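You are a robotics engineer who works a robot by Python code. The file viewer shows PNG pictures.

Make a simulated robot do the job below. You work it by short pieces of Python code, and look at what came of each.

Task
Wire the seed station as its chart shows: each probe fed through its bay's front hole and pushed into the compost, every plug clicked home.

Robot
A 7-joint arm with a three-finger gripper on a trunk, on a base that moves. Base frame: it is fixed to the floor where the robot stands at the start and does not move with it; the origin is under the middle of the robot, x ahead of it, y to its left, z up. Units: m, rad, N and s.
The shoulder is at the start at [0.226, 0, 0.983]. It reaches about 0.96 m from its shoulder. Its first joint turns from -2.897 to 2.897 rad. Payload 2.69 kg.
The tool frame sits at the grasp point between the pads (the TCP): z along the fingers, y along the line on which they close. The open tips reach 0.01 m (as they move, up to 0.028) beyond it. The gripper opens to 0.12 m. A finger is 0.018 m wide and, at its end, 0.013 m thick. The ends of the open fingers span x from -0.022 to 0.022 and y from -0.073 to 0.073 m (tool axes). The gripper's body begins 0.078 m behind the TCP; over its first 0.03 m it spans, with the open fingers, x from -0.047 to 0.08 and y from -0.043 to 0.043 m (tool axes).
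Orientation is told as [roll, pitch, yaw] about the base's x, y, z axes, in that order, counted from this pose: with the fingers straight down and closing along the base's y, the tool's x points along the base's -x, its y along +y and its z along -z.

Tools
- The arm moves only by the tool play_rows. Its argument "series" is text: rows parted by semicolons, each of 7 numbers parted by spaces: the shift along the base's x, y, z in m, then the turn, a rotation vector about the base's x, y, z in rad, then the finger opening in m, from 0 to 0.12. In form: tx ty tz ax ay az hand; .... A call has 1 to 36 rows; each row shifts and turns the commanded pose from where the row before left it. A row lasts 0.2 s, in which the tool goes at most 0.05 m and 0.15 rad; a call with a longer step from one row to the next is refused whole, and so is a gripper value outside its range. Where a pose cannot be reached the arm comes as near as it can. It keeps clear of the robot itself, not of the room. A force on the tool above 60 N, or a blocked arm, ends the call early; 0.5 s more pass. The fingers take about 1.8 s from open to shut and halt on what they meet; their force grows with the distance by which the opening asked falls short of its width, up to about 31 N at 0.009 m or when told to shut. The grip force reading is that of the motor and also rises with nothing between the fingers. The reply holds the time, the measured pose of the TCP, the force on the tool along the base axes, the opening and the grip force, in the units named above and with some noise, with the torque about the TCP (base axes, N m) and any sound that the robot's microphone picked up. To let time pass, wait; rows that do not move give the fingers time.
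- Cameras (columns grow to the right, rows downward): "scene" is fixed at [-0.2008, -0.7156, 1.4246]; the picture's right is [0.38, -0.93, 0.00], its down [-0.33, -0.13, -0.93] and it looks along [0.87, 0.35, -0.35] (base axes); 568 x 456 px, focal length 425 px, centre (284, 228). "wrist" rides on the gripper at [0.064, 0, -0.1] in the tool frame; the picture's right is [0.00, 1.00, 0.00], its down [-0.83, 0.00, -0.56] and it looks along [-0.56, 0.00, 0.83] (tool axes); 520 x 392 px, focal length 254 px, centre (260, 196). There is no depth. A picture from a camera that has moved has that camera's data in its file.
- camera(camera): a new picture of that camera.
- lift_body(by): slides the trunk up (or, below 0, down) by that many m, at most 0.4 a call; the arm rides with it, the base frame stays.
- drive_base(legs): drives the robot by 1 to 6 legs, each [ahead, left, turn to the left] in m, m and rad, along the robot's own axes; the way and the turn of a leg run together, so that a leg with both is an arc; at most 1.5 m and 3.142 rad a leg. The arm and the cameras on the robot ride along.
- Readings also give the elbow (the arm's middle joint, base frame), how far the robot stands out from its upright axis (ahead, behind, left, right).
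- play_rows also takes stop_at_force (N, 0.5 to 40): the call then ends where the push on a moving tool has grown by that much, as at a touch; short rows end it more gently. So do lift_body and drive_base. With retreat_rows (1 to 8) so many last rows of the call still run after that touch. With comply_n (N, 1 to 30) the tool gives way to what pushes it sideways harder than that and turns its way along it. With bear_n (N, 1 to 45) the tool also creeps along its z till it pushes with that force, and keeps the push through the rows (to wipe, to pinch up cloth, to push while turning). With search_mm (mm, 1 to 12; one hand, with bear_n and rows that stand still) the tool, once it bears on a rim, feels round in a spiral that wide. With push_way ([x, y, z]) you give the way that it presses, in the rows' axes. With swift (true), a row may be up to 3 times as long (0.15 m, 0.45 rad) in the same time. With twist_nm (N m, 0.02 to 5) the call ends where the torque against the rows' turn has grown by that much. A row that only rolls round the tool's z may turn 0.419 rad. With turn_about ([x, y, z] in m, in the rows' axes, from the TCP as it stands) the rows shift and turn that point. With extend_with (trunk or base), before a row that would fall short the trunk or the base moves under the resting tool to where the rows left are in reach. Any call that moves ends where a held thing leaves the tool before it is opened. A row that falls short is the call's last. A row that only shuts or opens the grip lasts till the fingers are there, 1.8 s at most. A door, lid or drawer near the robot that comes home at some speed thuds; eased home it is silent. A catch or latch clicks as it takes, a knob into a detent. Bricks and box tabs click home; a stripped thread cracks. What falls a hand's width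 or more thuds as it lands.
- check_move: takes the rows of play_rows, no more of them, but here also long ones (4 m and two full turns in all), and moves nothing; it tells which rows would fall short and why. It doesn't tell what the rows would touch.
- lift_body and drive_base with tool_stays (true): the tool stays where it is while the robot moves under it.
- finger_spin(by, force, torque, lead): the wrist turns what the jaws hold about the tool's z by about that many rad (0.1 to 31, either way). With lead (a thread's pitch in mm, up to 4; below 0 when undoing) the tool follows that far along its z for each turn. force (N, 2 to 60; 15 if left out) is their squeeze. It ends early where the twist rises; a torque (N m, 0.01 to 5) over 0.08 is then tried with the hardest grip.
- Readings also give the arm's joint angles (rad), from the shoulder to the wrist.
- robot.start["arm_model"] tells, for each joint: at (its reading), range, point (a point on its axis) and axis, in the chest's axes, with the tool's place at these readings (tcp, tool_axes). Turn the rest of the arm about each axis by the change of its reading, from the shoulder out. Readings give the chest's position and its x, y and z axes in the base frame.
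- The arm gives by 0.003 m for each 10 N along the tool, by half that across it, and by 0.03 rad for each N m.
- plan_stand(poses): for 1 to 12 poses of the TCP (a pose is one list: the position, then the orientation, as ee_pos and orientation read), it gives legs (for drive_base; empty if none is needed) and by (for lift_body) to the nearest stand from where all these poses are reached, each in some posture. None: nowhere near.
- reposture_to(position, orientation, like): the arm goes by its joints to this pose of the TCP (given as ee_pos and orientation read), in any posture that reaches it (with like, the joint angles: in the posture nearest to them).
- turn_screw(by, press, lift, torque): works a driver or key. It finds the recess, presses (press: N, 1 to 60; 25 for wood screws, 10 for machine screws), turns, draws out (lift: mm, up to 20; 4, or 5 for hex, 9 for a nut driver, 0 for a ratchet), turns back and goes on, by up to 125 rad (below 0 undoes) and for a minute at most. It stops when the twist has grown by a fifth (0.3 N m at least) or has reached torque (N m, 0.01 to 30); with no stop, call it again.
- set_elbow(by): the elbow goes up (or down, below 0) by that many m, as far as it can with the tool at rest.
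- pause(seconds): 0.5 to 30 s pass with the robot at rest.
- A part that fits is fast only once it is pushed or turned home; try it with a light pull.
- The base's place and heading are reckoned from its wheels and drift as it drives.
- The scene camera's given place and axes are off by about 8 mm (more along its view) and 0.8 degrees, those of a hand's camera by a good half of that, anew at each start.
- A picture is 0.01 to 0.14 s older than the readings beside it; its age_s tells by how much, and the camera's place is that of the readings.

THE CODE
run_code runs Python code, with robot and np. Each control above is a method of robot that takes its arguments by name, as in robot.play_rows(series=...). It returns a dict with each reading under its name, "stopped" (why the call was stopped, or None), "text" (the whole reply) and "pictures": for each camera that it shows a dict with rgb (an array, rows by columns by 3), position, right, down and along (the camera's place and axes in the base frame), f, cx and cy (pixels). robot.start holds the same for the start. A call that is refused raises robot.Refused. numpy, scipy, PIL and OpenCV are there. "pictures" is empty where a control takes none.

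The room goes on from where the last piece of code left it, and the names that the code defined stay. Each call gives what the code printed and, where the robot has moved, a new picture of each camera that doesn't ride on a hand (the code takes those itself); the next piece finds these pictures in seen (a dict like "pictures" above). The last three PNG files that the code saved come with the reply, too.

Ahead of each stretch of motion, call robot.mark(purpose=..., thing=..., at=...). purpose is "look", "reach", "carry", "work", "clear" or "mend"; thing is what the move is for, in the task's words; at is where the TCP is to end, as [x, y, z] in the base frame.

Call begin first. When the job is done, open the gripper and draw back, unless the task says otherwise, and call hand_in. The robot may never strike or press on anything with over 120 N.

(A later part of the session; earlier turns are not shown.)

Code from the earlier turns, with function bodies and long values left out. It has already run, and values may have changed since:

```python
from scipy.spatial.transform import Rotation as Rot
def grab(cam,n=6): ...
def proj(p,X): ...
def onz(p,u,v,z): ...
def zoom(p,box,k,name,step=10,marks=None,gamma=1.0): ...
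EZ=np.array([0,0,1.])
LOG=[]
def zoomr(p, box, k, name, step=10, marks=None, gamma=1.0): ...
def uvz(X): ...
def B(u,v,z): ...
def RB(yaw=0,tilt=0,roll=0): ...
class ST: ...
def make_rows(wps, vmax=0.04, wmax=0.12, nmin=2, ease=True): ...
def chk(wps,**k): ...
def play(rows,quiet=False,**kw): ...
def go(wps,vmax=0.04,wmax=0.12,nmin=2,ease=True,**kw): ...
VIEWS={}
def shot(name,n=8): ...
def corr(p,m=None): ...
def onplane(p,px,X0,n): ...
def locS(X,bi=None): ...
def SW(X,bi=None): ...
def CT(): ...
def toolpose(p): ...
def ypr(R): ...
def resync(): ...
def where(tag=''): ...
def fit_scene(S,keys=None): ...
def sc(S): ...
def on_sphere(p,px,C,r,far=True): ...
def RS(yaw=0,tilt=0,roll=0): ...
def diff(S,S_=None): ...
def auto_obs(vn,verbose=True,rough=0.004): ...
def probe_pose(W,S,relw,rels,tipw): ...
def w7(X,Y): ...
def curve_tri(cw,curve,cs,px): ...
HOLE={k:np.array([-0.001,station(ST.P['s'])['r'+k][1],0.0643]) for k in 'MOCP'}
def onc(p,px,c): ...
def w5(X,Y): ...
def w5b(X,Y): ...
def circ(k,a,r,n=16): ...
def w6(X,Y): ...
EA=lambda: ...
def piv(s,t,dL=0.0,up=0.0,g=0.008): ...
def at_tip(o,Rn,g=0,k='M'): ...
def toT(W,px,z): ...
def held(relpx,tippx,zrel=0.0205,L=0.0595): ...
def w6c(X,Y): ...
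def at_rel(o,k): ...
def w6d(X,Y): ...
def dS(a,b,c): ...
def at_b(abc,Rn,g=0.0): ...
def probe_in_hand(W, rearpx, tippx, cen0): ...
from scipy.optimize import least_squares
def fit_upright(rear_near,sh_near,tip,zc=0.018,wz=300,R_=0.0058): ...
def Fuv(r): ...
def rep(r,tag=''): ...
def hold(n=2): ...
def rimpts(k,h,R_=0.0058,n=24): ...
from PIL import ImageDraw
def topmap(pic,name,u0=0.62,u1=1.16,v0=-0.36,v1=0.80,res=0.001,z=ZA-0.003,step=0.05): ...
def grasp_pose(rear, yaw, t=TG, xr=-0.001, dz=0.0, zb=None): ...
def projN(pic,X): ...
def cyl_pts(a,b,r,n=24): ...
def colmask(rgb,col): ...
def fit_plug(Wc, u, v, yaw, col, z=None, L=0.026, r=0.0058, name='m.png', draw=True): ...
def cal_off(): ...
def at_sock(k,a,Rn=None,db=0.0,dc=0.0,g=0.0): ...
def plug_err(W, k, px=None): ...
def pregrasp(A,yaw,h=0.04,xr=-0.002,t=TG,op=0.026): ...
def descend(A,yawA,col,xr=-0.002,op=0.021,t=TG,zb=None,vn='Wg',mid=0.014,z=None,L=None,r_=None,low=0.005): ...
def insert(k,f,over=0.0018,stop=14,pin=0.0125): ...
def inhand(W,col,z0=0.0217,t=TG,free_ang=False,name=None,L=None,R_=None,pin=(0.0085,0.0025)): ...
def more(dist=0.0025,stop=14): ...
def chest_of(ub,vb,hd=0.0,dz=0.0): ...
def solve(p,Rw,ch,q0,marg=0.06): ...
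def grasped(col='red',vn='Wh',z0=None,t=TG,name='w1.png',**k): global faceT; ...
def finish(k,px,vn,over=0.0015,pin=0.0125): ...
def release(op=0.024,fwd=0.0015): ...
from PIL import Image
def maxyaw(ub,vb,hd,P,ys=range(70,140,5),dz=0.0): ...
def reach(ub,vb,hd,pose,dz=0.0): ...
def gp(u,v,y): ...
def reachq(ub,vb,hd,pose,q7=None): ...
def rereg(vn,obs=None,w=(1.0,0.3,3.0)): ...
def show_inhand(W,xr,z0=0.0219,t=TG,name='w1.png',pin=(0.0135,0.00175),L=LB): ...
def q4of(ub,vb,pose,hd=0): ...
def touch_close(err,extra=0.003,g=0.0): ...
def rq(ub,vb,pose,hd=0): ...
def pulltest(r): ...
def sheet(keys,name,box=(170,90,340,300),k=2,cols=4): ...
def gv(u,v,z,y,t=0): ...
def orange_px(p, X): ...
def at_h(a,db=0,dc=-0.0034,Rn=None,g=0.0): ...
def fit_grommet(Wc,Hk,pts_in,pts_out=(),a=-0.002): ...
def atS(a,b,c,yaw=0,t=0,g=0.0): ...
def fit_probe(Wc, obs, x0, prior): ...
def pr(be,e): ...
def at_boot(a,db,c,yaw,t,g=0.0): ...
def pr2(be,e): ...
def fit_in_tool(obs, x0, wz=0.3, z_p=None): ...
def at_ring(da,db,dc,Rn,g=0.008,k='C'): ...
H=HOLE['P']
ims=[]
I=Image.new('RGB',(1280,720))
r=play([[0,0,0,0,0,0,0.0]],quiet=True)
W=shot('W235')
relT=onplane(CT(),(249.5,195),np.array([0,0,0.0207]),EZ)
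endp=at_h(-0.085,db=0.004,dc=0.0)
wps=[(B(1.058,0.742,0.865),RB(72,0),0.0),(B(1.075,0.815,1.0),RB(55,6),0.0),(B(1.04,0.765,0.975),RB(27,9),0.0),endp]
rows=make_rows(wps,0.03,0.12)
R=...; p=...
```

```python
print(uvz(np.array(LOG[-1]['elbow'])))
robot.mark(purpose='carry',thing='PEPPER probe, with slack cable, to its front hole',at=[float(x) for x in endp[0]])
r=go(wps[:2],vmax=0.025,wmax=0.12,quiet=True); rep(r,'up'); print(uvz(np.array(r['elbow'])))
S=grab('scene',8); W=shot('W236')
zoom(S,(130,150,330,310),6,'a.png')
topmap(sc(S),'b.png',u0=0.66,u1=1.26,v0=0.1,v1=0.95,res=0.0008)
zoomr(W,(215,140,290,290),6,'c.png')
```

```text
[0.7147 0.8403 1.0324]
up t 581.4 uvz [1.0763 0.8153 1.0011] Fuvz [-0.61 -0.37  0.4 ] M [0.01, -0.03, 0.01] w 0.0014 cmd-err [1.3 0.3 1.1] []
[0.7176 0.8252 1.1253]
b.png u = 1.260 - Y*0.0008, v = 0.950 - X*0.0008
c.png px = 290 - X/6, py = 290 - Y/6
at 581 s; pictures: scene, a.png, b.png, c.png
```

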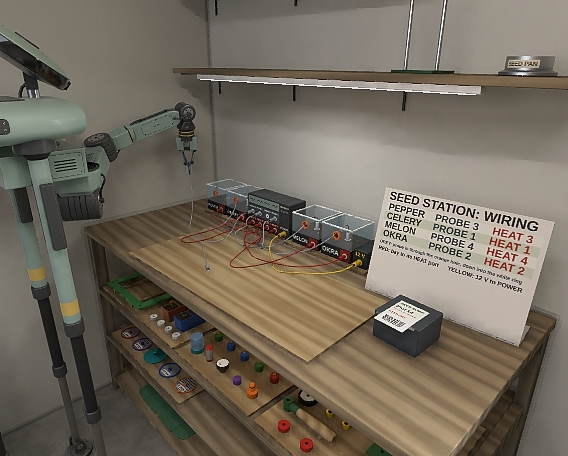

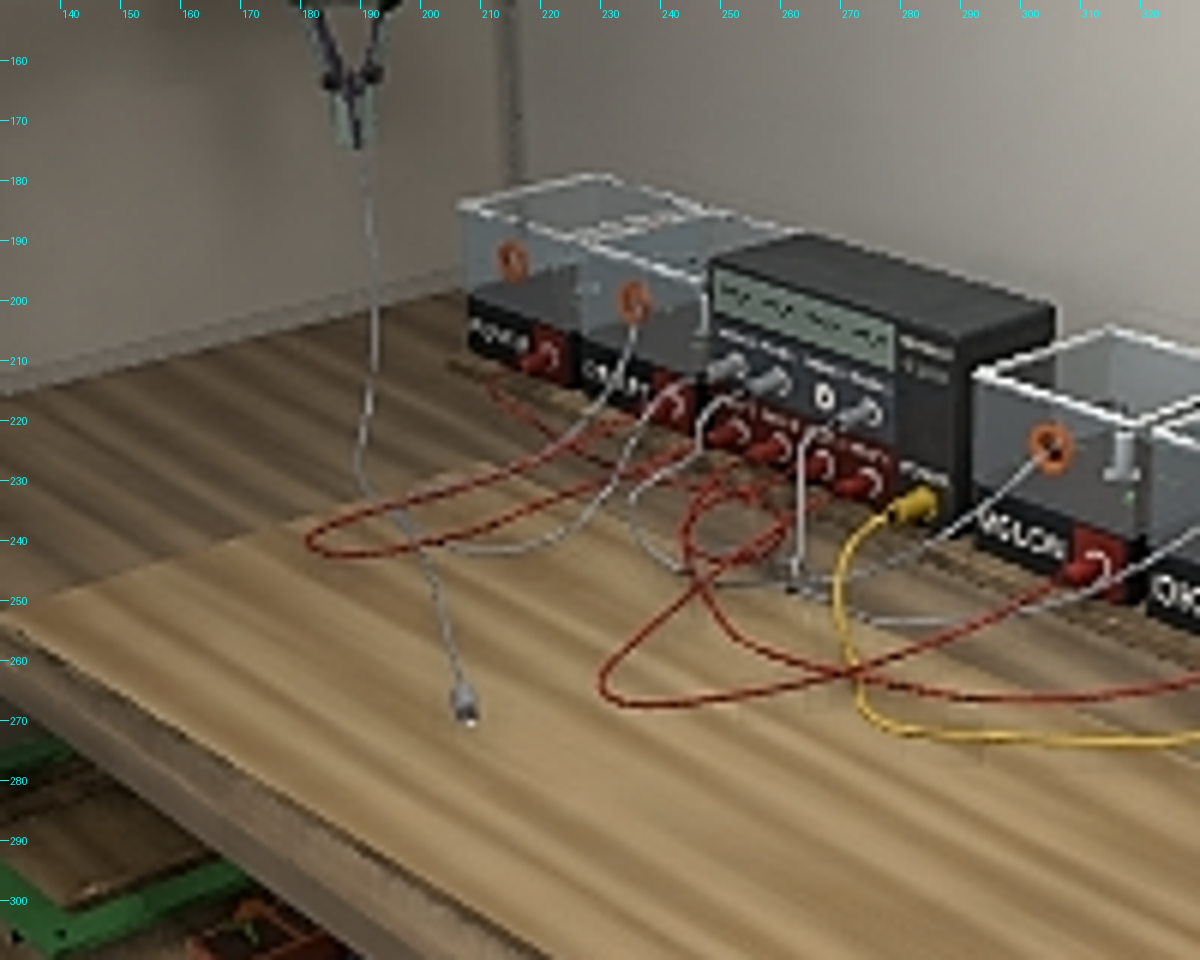

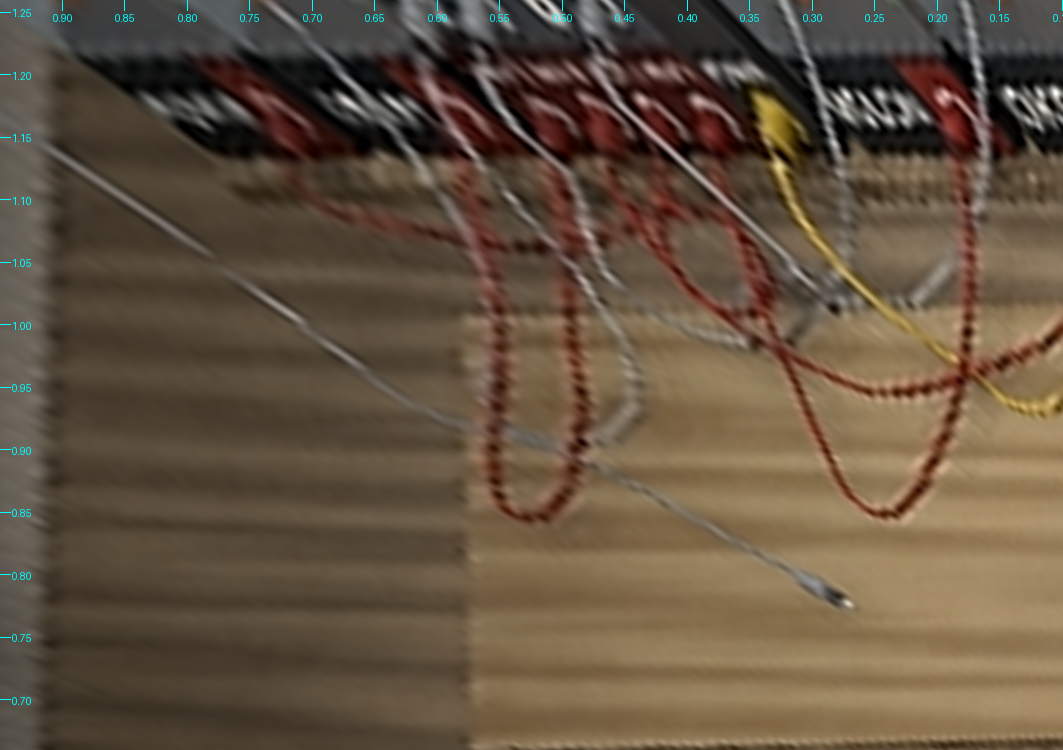

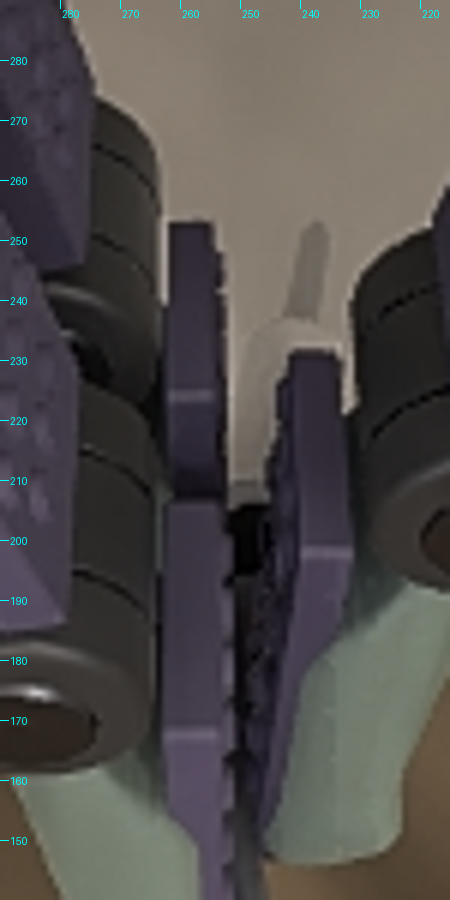

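```python
relT,dvT=held((249,194),(237.3,253.5),zrel=0.0207)
```

```text
rel [-0.0188 -0.0013  0.0207] tip [-0.0769 -0.0117  0.0287] droop 7.7 side -10.2
at 581 s; pictures: none, as the robot has not moved
```

```python
Rp=RS(10.2,11.5)
endp=at_h(-0.085,db=0.0,dc=-0.0025)
r=go([wps[2],endp],vmax=0.022,wmax=0.11,quiet=True); rep(r,'front')
S=grab('scene',8); W=shot('W237')
zoom(S,(130,150,330,310),6,'a.png')
Wc=corr(W)
ang=np.linspace(0,2*np.pi,13)
mk=[proj(Wc,SW(H+np.array([-0.0035,0.0085*np.cos(a),0.0085*np.sin(a)]))) for a in ang]+[proj(Wc,SW(H+np.array([-0.0035,0,0])))]
zoomr(W,(205,170,285,300),8,'c.png',marks=mk)
pT,RT=toolpose(W); print(np.round(locS(pT),4),ypr(RT))
```

```text
front t 584.0 uvz [1.0233 0.7108 0.9103] Fuvz [-0.1  0.5 -0.4] M [0.04, -0.04, 0.01] w 0.0014 cmd-err [-0.2  1.1 -0.3] []
c.png px = 285 - X/8, py = 300 - Y/8
[-0.1085  0.3657  0.0776] [11.04 11.45 -0.04]
at 584 s; pictures: scene, a.png, c.png
```

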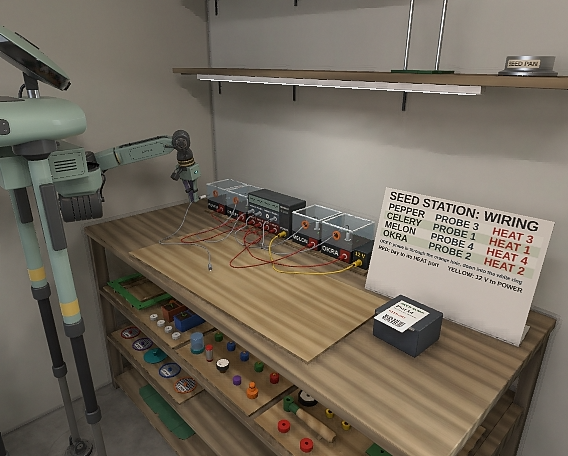

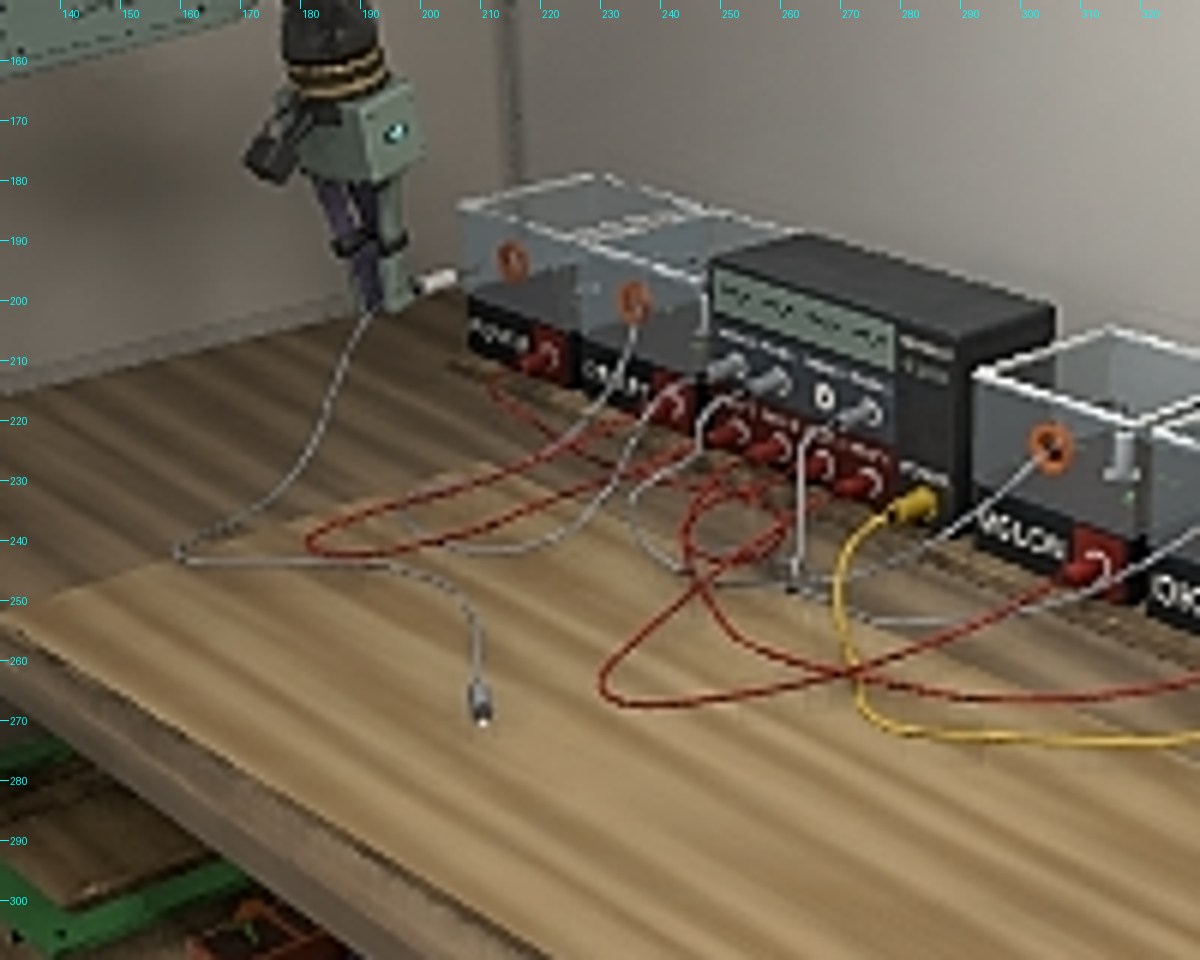

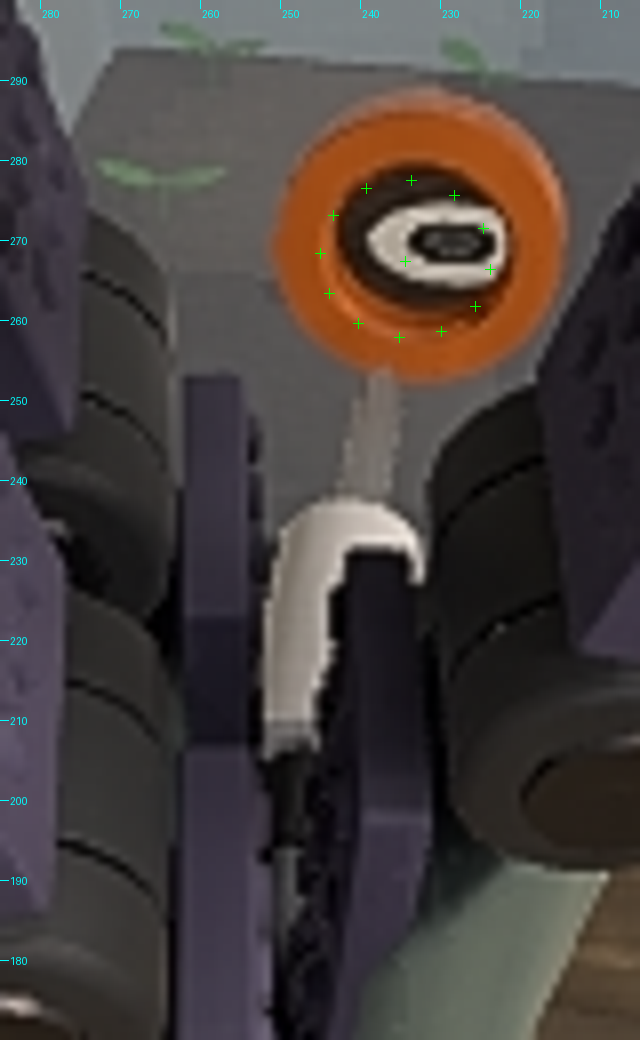

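```python
relT,dvT=held((249,194),(237.4,254.2),zrel=0.0207)
hc=locS(onplane(Wc,(233,269),SW(H+np.array([-0.0035,0,0])),EA())); print('hole seen',np.round(hc*1000,1))
for s in (0,0.009,0.035,0.0595): print(s,np.round((locS(pT+RT@(relT+s*dvT))-H)*1000,1))
w=[at_h(-0.045,db=-0.0012,dc=-0.0022),at_h(-0.015,db=-0.001,dc=-0.0024),at_h(0.0015,db=-0.001,dc=-0.0026)]
for x in w: print(np.round(locS(x[0]),4))
chk(w,vmax=0.005)
```

```text
rel [-0.0188 -0.0013  0.0207] tip [-0.077  -0.0116  0.0281] droop 7.2 side -10.1
hole seen [ -5.  368.4  65.8]
0 [-84.5  -0.8  -3.2]
0.009 [-75.6  -0.7  -2.6]
0.035 [-49.6  -0.4  -0.7]
0.0595 [-25.2  -0.1   1.1]
[-0.069   0.3655  0.0786]
[-0.039   0.3657  0.0784]
[-0.0225  0.3657  0.0782]
every row is in reach
at 584 s; pictures: scene
```

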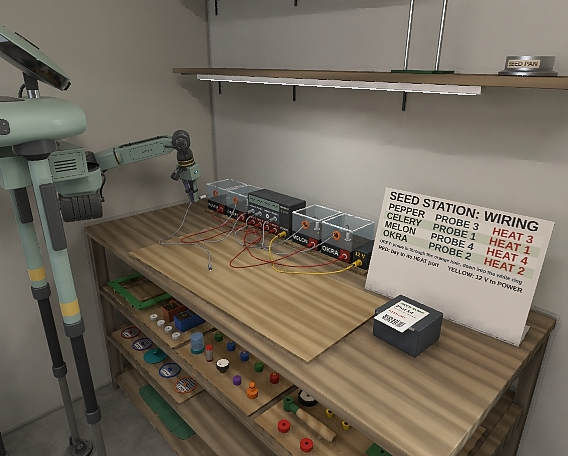

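```python
w[-1]=at_h(-0.0005,db=-0.001,dc=-0.0026)
robot.mark(purpose='carry',thing='PEPPER probe, through its front hole',at=[float(x) for x in w[-1][0]])
r=go(w,vmax=0.005,stop_at_force=2.5,quiet=True); rep(r,'feed')
S=grab('scene',8); W=shot('W238')
zoom(S,(130,150,330,310),6,'a.png')
zoomr(W,(205,150,285,290),7,'c.png')
pT,RT=toolpose(W); print(np.round(locS(pT),4),ypr(RT))
for s in (0,0.009,0.035,0.0595): print(s,np.round((locS(pT+RT@(relT+s*dvT))-H)*1000,1))
topmap(sc(S),'b.png',u0=0.66,u1=1.26,v0=0.1,v1=0.95,res=0.0008)
```

```text
feed t 588.4 uvz [1.1053 0.7104 0.9115] Fuvz [-2.05  0.22 -0.9 ] M [0.04, 0.03, 0.03] w 0.0014 cmd-err [0. 0. 0.] ['stopped in row 19: the force on the tool chan']
c.png px = 285 - X/7, py = 290 - Y/7
[-0.0266  0.3654  0.0779] [11.2  11.38 -0.12]
0 [-2.7 -1.1 -3. ]
0.009 [ 6.2 -1.  -2.3]
0.035 [32.2 -0.6 -0.5]
0.0595 [56.6 -0.3  1.3]
b.png u = 1.260 - Y*0.0008, v = 0.950 - X*0.0008
at 588 s; pictures: scene, a.png, c.png, b.png
```

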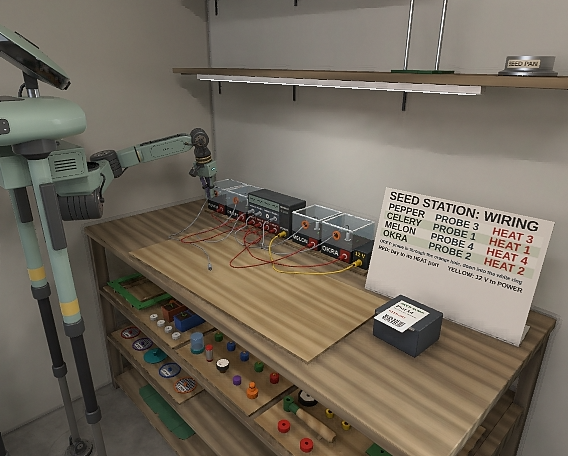

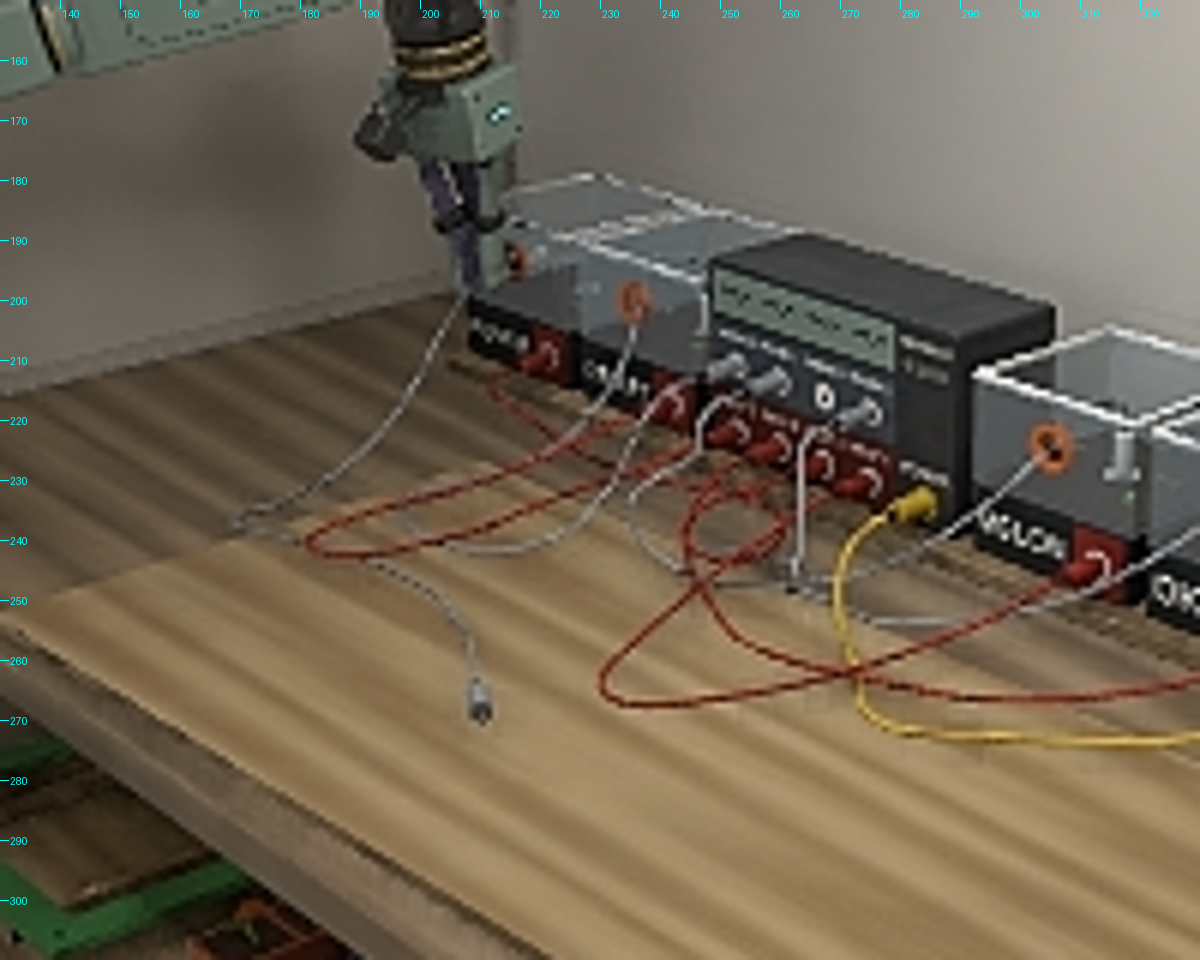

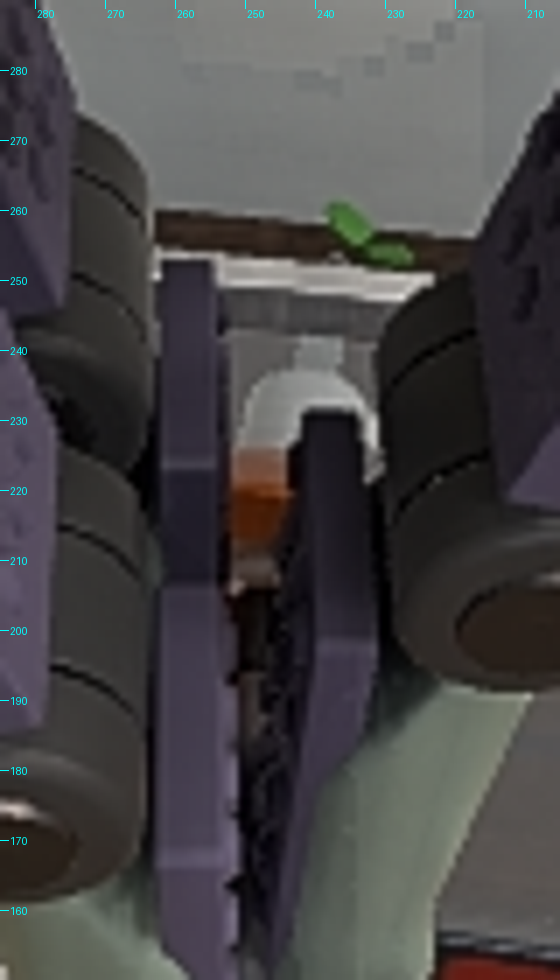

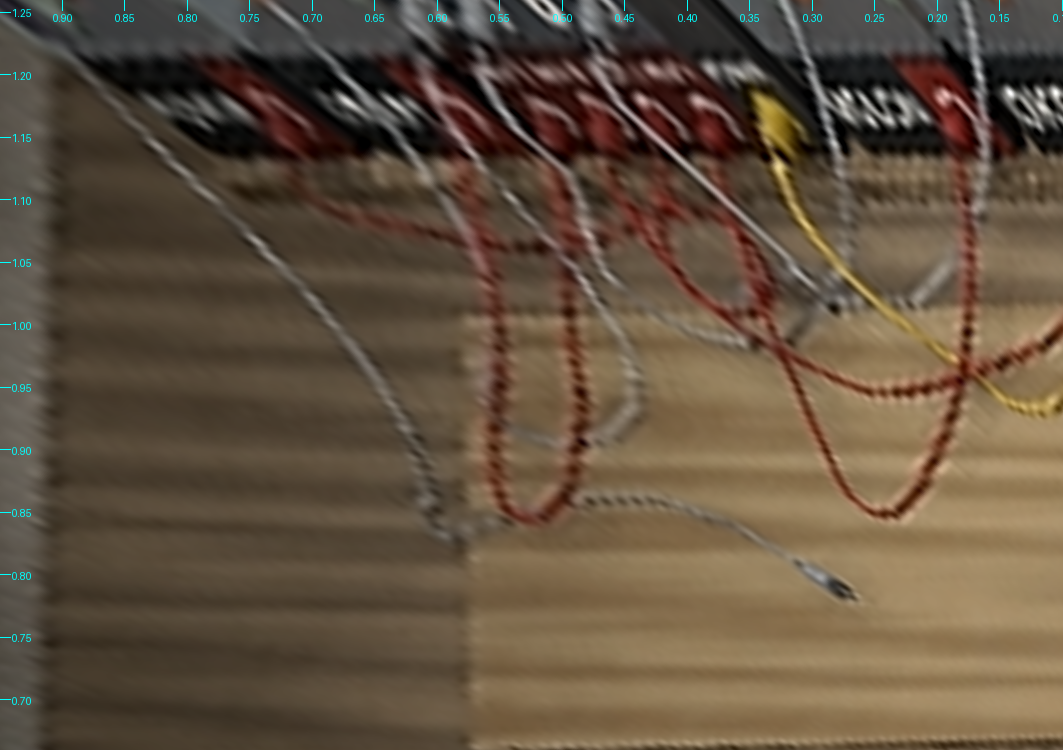

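```python
def ringfit(Wn,k,box,name):
    Wv=VIEWS[Wn]; Wc=corr(Wv); ang=np.linspace(0,2*np.pi,90)
    K=10; x0,y0,x1,y1=box
    im=Image.fromarray(np.clip(Wv['rgb'],0,255).astype(np.uint8)).crop(box).resize(((x1-x0)*K,(y1-y0)*K),Image.BICUBIC); dr=ImageDraw.Draw(im)
    for a,col in ((-0.004,(0,255,0)),(0.0,(0,255,255)),(0.004,(255,0,255))):
        for rr in (0.0095,0.0155):
            P=[proj(Wc,SW([a,HOLE[k][1]+rr*np.cos(t),HOLE[k][2]+rr*np.sin(t)],Wv['base'])) for t in ang]
            for q in P: dr.point([((q[0]-x0)*K,(q[1]-y0)*K)],fill=col); dr.point([((q[0]-x0)*K+1,(q[1]-y0)*K)],fill=col)
    im.rotate(180).save(name)
ringfit('W198','C',(205,30,300,125),'a.png')
ringfit('W230','P',(205,30,300,125),'b.png')
```

```text
at 588 s; pictures: a.png, b.png
```

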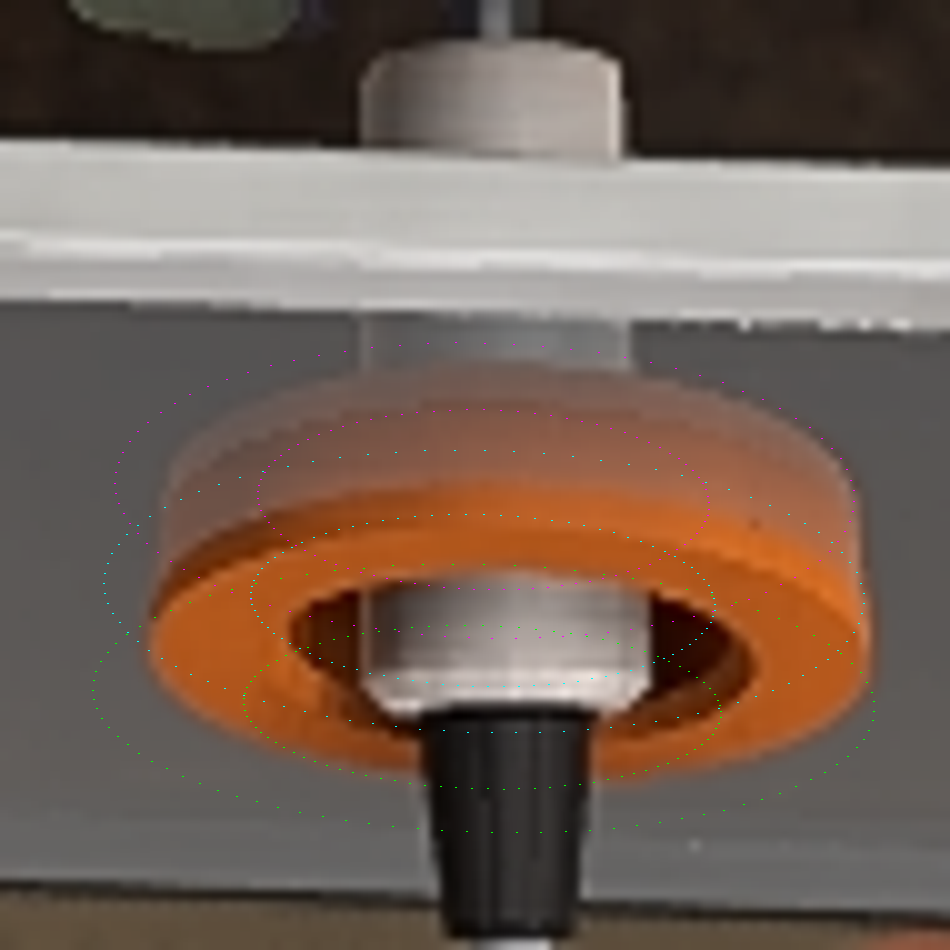

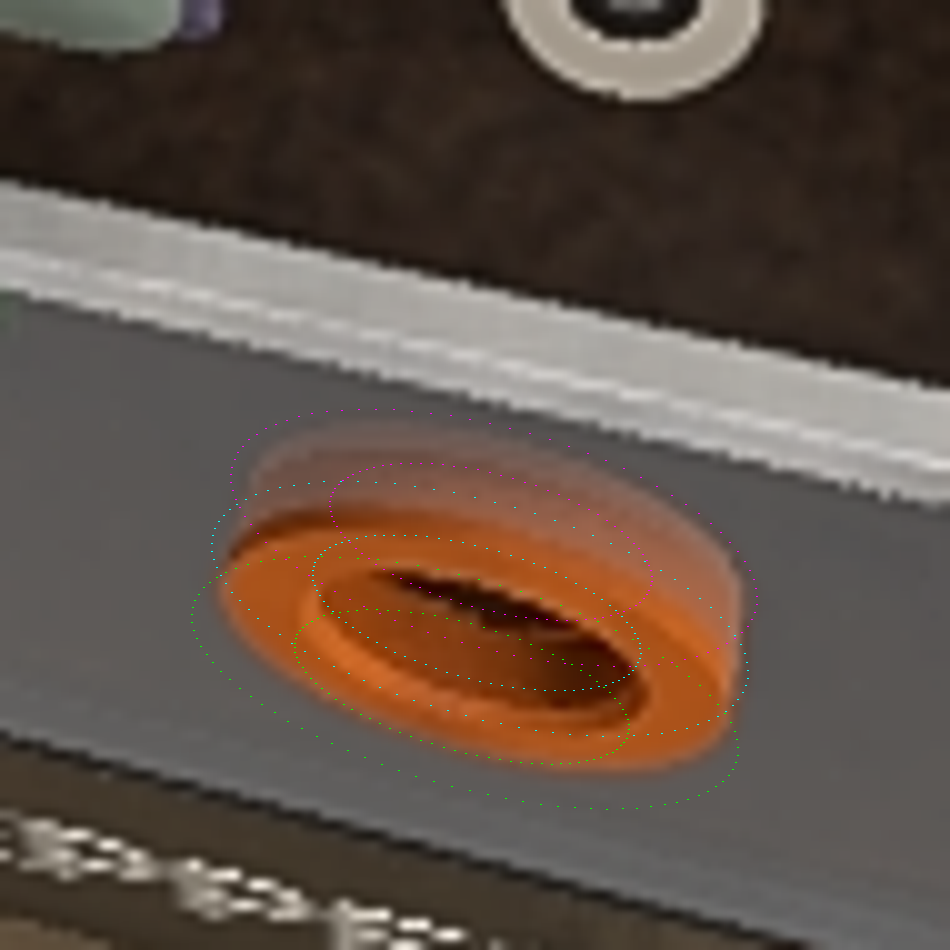

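```python
r=go([(ST.p+dS(-0.0024,0,-0.0012),ST.R,0.0)],vmax=0.003,quiet=True); rep(r,'seat')
W=shot('W239'); pT,RT=toolpose(W); print(np.round(locS(pT),4),ypr(RT))
for s in (0,0.009,0.035,0.0595): print(s,np.round((locS(pT+RT@(relT+s*dvT))-[0,H[1],H[2]])*1000,1))
zoomr(W,(205,150,285,290),7,'c.png')
```

```text
seat t 589.3 uvz [1.1034 0.7104 0.9103] Fuvz [ 0.58 -0.08  0.  ] M [-0.04, -0.02, 0.03] w 0.0014 cmd-err [ 0.6 -0.   0. ] []
[-0.0288  0.367   0.0765] [11.09 11.6  -0.04]
0 [-6.3  0.5 -4.3]
0.009 [ 2.6  0.6 -3.6]
0.035 [28.6  0.9 -1.7]
0.0595 [53.   1.2  0.2]
c.png px = 285 - X/7, py = 290 - Y/7
at 589 s; pictures: scene, c.png
```

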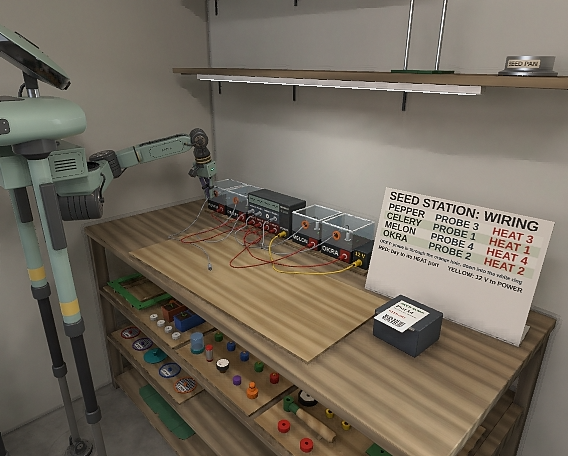

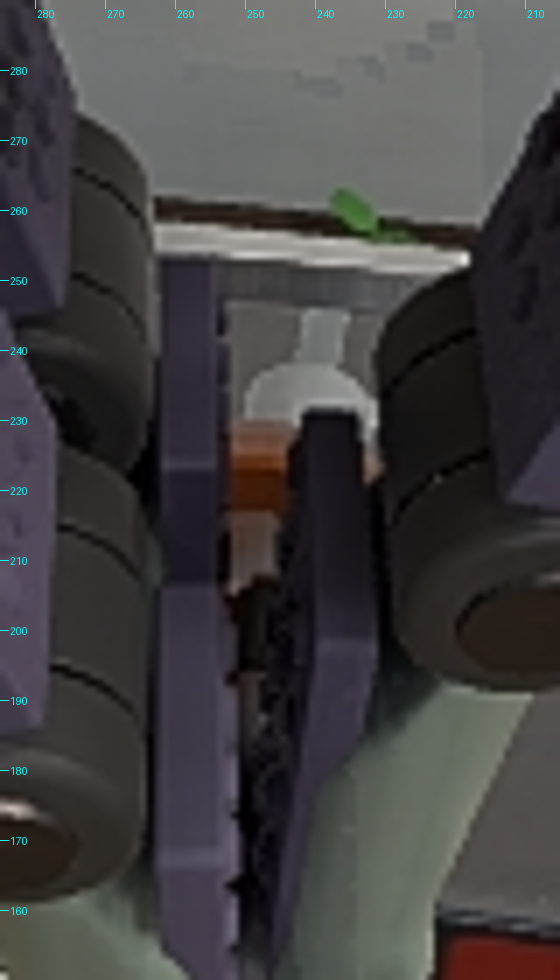

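```python
robot.mark(purpose='clear',thing='PEPPER probe, left resting in its hole',at=[float(x) for x in ST.p])
r=play([[0,0,0,0,0,0,0.003],[0,0,0,0,0,0,0.0065],[0,0,0,0,0,0,0.0095]],quiet=True); rep(r,'open')
W=shot('W240'); pT,RT=toolpose(W); print(np.round(locS(pT),4),ypr(RT))
zoomr(W,(205,130,295,290),6,'c.png')
S=grab('scene',8); zoom(S,(180,165,260,245),10,'a.png')
```

```text
open t 590.0 uvz [1.1034 0.7105 0.9103] Fuvz [ 0.04 -0.25  0.13] M [0.03, 0.0, 0.0] w 0.0096 cmd-err [0.5 0.1 0. ] []
[-0.0288  0.367   0.0766] [11.08 11.61 -0.06]
c.png px = 295 - X/6, py = 290 - Y/6
at 590 s; pictures: scene, c.png, a.png
```

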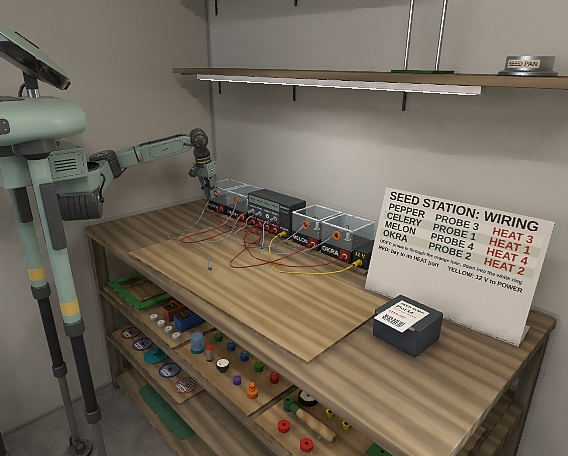

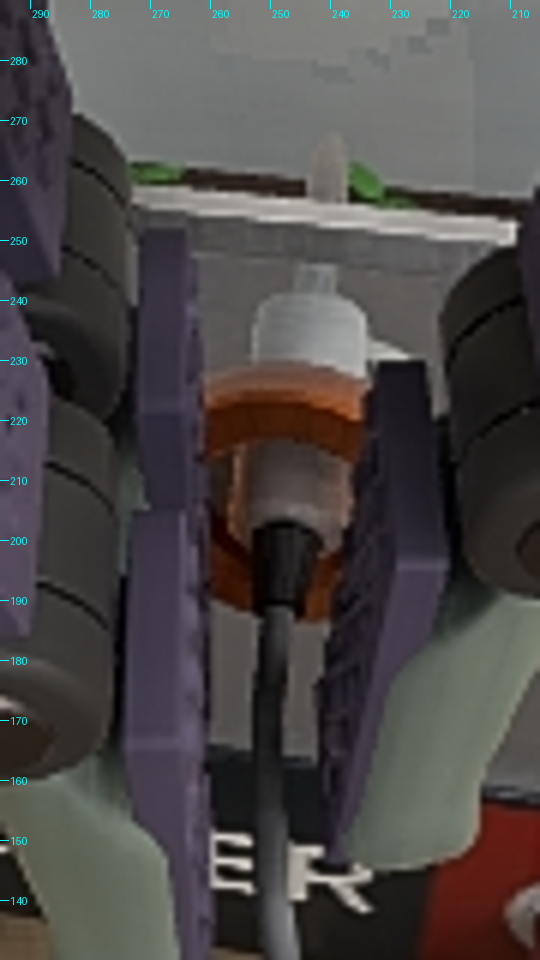

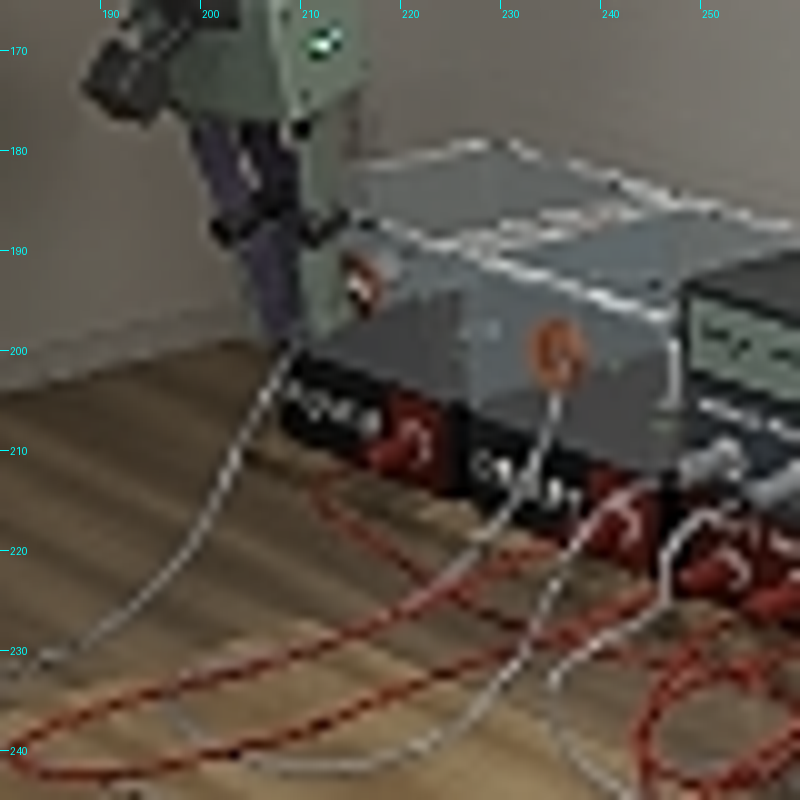

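```python
Wc=corr(W)
be,e=fit_probe(Wc,[(0,0,(249,189)),(0.0595,0,(240,268.5)),(0.035,0.0055,(243.5,241.5))],[-9,369,58,5,14],pr)
for c in (0.056,0.057,0.058,0.059,0.060):
    b_=onz(Wc,249,189,ST.P['z0']+c); tp_=on_sphere(Wc,(240,268.5),b_,0.0595,True); e_=(tp_-b_)/0.0595
    print('boot',np.round(locS(b_)*1000,1),'slope %.1f'%np.degrees(np.arcsin(e_[2])),'tip',np.round(locS(tp_)*1000,1),'body rear',np.round(locS(b_+0.009*e_)*1000,1))
for k in ['W197','W198','W199','W200','W201','W202','W203','W204','W205','W206','W207','W208','W209','W210','W211','W212','W213','W214','W215','W216','W217']:
    if k in VIEWS:
        p,R=toolpose(VIEWS[k]); print(k,np.round(locS(p),4),ypr(R),VIEWS[k]['r']['grip_width'],VIEWS[k]['r']['time_s'])
```

```text
boot [ -8.9 369.6  57.9] yaw 3.1 slope 20.3 res [ 0.1 -0.9  0.1 -0.7 -0.2  1.7 -0.3] tip [ 47.3 372.6  78.7]
boot [ -6.3 369.8  56. ] slope 21.6 tip [ 48.9 372.8  77.9] body rear [  2.  370.3  59.3]
boot [ -7.3 369.7  57. ] slope 21.0 tip [ 48.2 372.7  78.3] body rear [  1.1 370.2  60.2]
boot [ -8.3 369.6  58. ] slope 20.4 tip [ 47.4 372.6  78.7] body rear [  0.2 370.1  61.1]
boot [ -9.2 369.5  59. ] slope 19.8 tip [ 46.7 372.6  79.1] body rear [ -0.8 369.9  62. ]
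boot [-10.2 369.3  60. ] slope 19.2 tip [ 45.9 372.5  79.5] body rear [ -1.7 369.8  63. ]
W197 [0.0323 0.2308 0.1299] [ 0.26 10.01  0.18] 0.0269 490.5
W198 [0.0448 0.2311 0.0893] [ 2.25 12.08 -0.16] 0.017 492.1
W199 [0.0448 0.2311 0.0891] [ 2.25 12.08 -0.15] 0.0044 493.1
W200 [0.0871 0.2301 0.0857] [ 0.42  0.32 -0.14] 0.0044 495.8
W201 [0.0929 0.228  0.0618] [ 0.39  1.96 -0.01] 0.0044 497.8
W202 [0.0894 0.2267 0.0586] [ 0.42  0.21 -0.04] 0.0261 499.4
W203 [0.0581 0.2297 0.0597] [ 3.17  0.22 -0.2 ] 0.0205 501.4
W204 [0.0586 0.2295 0.0603] [ 2.81  0.22 -0.16] 0.0112 502.7
W205 [0.0814 0.2311 0.1071] [ 0.3   0.21 -0.18] 0.0112 504.5
W206 [0.0886 0.2303 0.1054] [ 0.34  3.04 -0.02] 0.0112 506.0
W207 [0.091  0.23   0.1156] [0.21 9.34 0.12] 0.0112 507.7
W208 [0.0967 0.2298 0.1248] [ 0.42 13.76 -0.11] 0.0112 509.6
W209 [0.1019 0.2306 0.1266] [ 0.47 19.01 -0.2 ] 0.0112 511.1
W210 [0.0557 0.23   0.0888] [ 0.36  2.91 -0.15] 0.0112 513.4
W211 [0.0569 0.232  0.0736] [ 0.3   3.01 -0.13] 0.0112 515.9
W212 [0.0581 0.2308 0.0618] [ 0.44  2.77 -0.13] 0.0112 518.4
W213 [0.0588 0.2315 0.0586] [ 0.29  3.15 -0.22] 0.0112 520.0
W214 [0.0659 0.231  0.0663] [ 0.73 -0.27  0.07] 0.0189 522.4
W215 [0.0645 0.2307 0.0612] [ 0.7  -0.18  0.15] 0.0097 525.6
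W216 [0.0652 0.2299 0.0597] [0.7  0.04 0.05] 0.0097 526.5
W217 [0.0334 0.2279 0.1529] [-1.48  2.54 -0.03] 0.0263 530.0
at 590 s; pictures: none, as the robot has not moved
```

```python
W0=VIEWS['W240']
r=robot.pause(seconds=2.0); LOG.append(r); print(r['time_s'])
W=shot('W241',12)
ims=[]
for w_ in (W0,W):
    zoomr(w_,(225,165,275,280),8,'t.png'); ims.append(Image.open('t.png').copy())
I=Image.new('RGB',(800,920))
for i,im in enumerate(ims): I.paste(im,(i*400,0))
I.save('a.png')
import cv2
def shift(a,b,box):
    x0,y0,x1,y1=box
    A=cv2.cvtColor(a['rgb'],cv2.COLOR_RGB2GRAY).astype(np.float32); Bm=cv2.cvtColor(b['rgb'],cv2.COLOR_RGB2GRAY).astype(np.float32)
    def f(q):
        M=np.float32([[1,0,q[0]],[0,1,q[1]]]); T=cv2.warpAffine(A,M,(520,392),flags=cv2.INTER_CUBIC); return (T[y0:y1,x0:x1]*q[2]-Bm[y0:y1,x0:x1]).ravel()
    return least_squares(f,[0.05,0.05,1],diff_step=None,x_scale=1,method='lm',jac=lambda q:np.stack([(f(q+dq)-f(q-dq))/(2*np.linalg.norm(dq)) for dq in np.diag([0.25,0.25,0.01])],1)).x
print('boot',shift(W0,W,(243,184,255,208)),'tip',shift(W0,W,(237,258,245,272)),'shoulder',shift(W0,W,(234,232,254,244)))
```

```text
592.0
t.png px = 275 - X/8, py = 280 - Y/8
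t.png px = 275 - X/8, py = 280 - Y/8
boot [-0.0282 -0.0779  0.9745] tip [-0.0322 -0.0067  0.9772] shoulder [0.0474 0.049  0.9677]
at 592 s; pictures: scene, t.png, a.png
```

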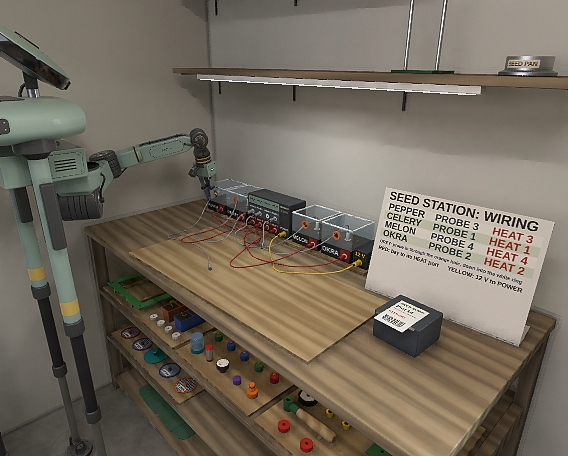

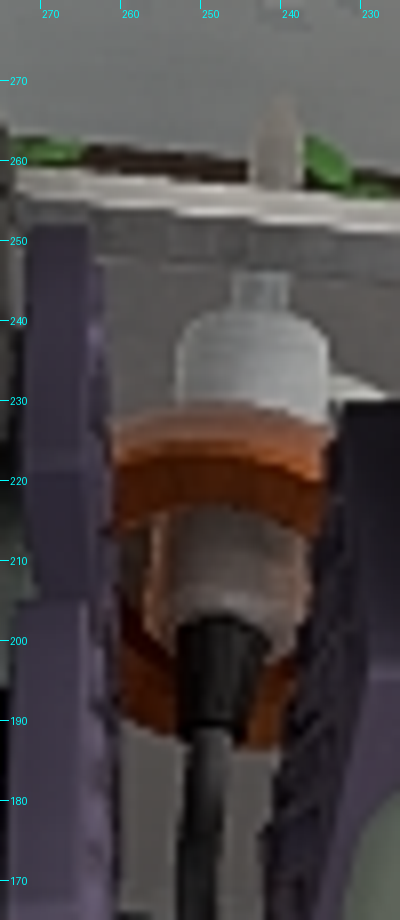

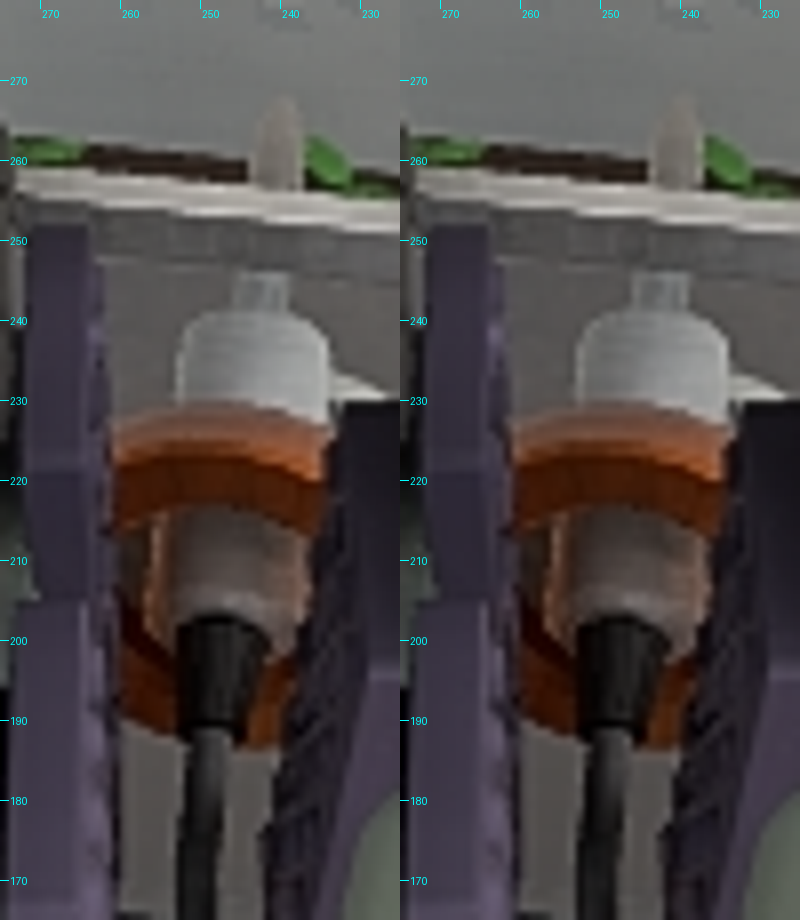

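```python
def needle_pose(be,e,t,yaw,g=0.016):
    Rn=RS(yaw,t); sh=be+0.035*e
    return (sh-Rn@np.array([0.0255,0,0.0172]),Rn,g)
ng=needle_pose(be,e,22,3.0); print(np.round(locS(ng[0]),4))
pre=(ng[0]+dS(-0.005,0,0.02),ng[1],0.017)
wps=[(ST.p+dS(-0.003,0,0.018),ST.R,0.0105),atS(-0.031,0.368,0.125,9,13,0.013),atS(0.008,0.370,0.138,5,19,0.016),pre]
chk(wps,vmax=0.02,wmax=0.1)
def corners(wps,**k):
    rows=make_rows(wps,**k); p=ST.p.copy();R=ST.R.copy()
    for x in rows:
        p=p+x[:3];R=Rot.from_rotvec(x[3:6]).as_matrix()@R
        print('TCP',np.round(locS(p),4),ypr(R)[:2],'front',np.round(locS(p+R@np.array([-0.022,0.005,0.025]))[[0,2]],4),'rear',np.round(locS(p+R@np.array([0.022,0.005,0.025]))[[0,2]],4),'op %.4f'%x[6])
corners(wps,vmax=0.02,wmax=0.1)
```

```text
[0.0411 0.3722 0.0955]
every row is in reach
TCP [-0.031   0.3668  0.084 ] [10.91 11.34] front [-0.0058  0.0638] rear [-0.0483  0.0551] op 0.0098
TCP [-0.0325  0.3669  0.0968] [10.87 11.39] front [-0.0074  0.0766] rear [-0.0498  0.0679] op 0.0106
TCP [-0.032   0.3675  0.1162] [ 9.96 12.37] front [-0.0063  0.0965] rear [-0.0487  0.087 ] op 0.0121
TCP [-0.0288  0.3683  0.1281] [ 8.77 13.92] front [-0.0024  0.1091] rear [-0.0447  0.0985] op 0.0135
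TCP [-0.0117  0.3691  0.135 ] [ 7.1  16.44] front [0.0157 0.1173] rear [-0.0262  0.1048] op 0.0147
TCP [0.0078 0.37   0.138 ] [ 5.41 18.96] front [0.0362 0.1215] rear [-0.0053  0.1072] op 0.0160
TCP [0.0219 0.371  0.1322] [ 4.44 20.42] front [0.0509 0.1164] rear [0.0097 0.1011] op 0.0165
TCP [0.0318 0.3718 0.1217] [ 3.72 21.5 ] front [0.061  0.1065] rear [0.0202 0.0903] op 0.0168
TCP [0.0361 0.3722 0.1155] [ 3.38 22.  ] front [0.0655 0.1006] rear [0.0248 0.0841] op 0.0170
at 592 s; pictures: scene
```

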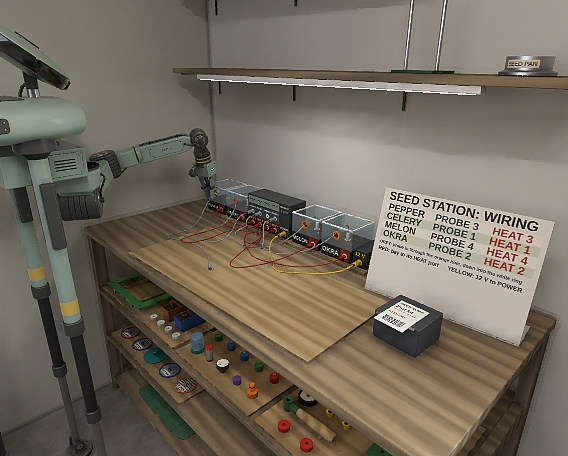

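```python
wps=[(ST.p+dS(-0.003,0,0.018),ST.R,0.0125),atS(-0.032,0.368,0.127,9,13,0.014),atS(0.008,0.370,0.141,5,19,0.0165),pre]
robot.mark(purpose='reach',thing='PEPPER probe, by its needle inside the bay',at=[float(x) for x in ng[0]])
r=go(wps,vmax=0.016,wmax=0.1,quiet=True); rep(r,'over')
W=shot('W242'); pT,RT=toolpose(W); print(np.round(locS(pT),4),ypr(RT))
Wc=corr(W)
zoomr(W,(195,10,310,190),6,'c.png',marks=[proj(Wc,be+s*e) for s in (0,0.009,0.035,0.0595)])
```

```text
over t 594.7 uvz [1.1687 0.7174 0.9482] Fuvz [-0.04 -0.67  0.3 ] M [-0.01, -0.02, 0.0] w 0.0177 cmd-err [0.2 1.1 0.4] []
[0.0369 0.3706 0.1141] [ 3.57 21.88 -0.17]
c.png px = 310 - X/6, py = 190 - Y/6
at 595 s; pictures: scene, c.png
```

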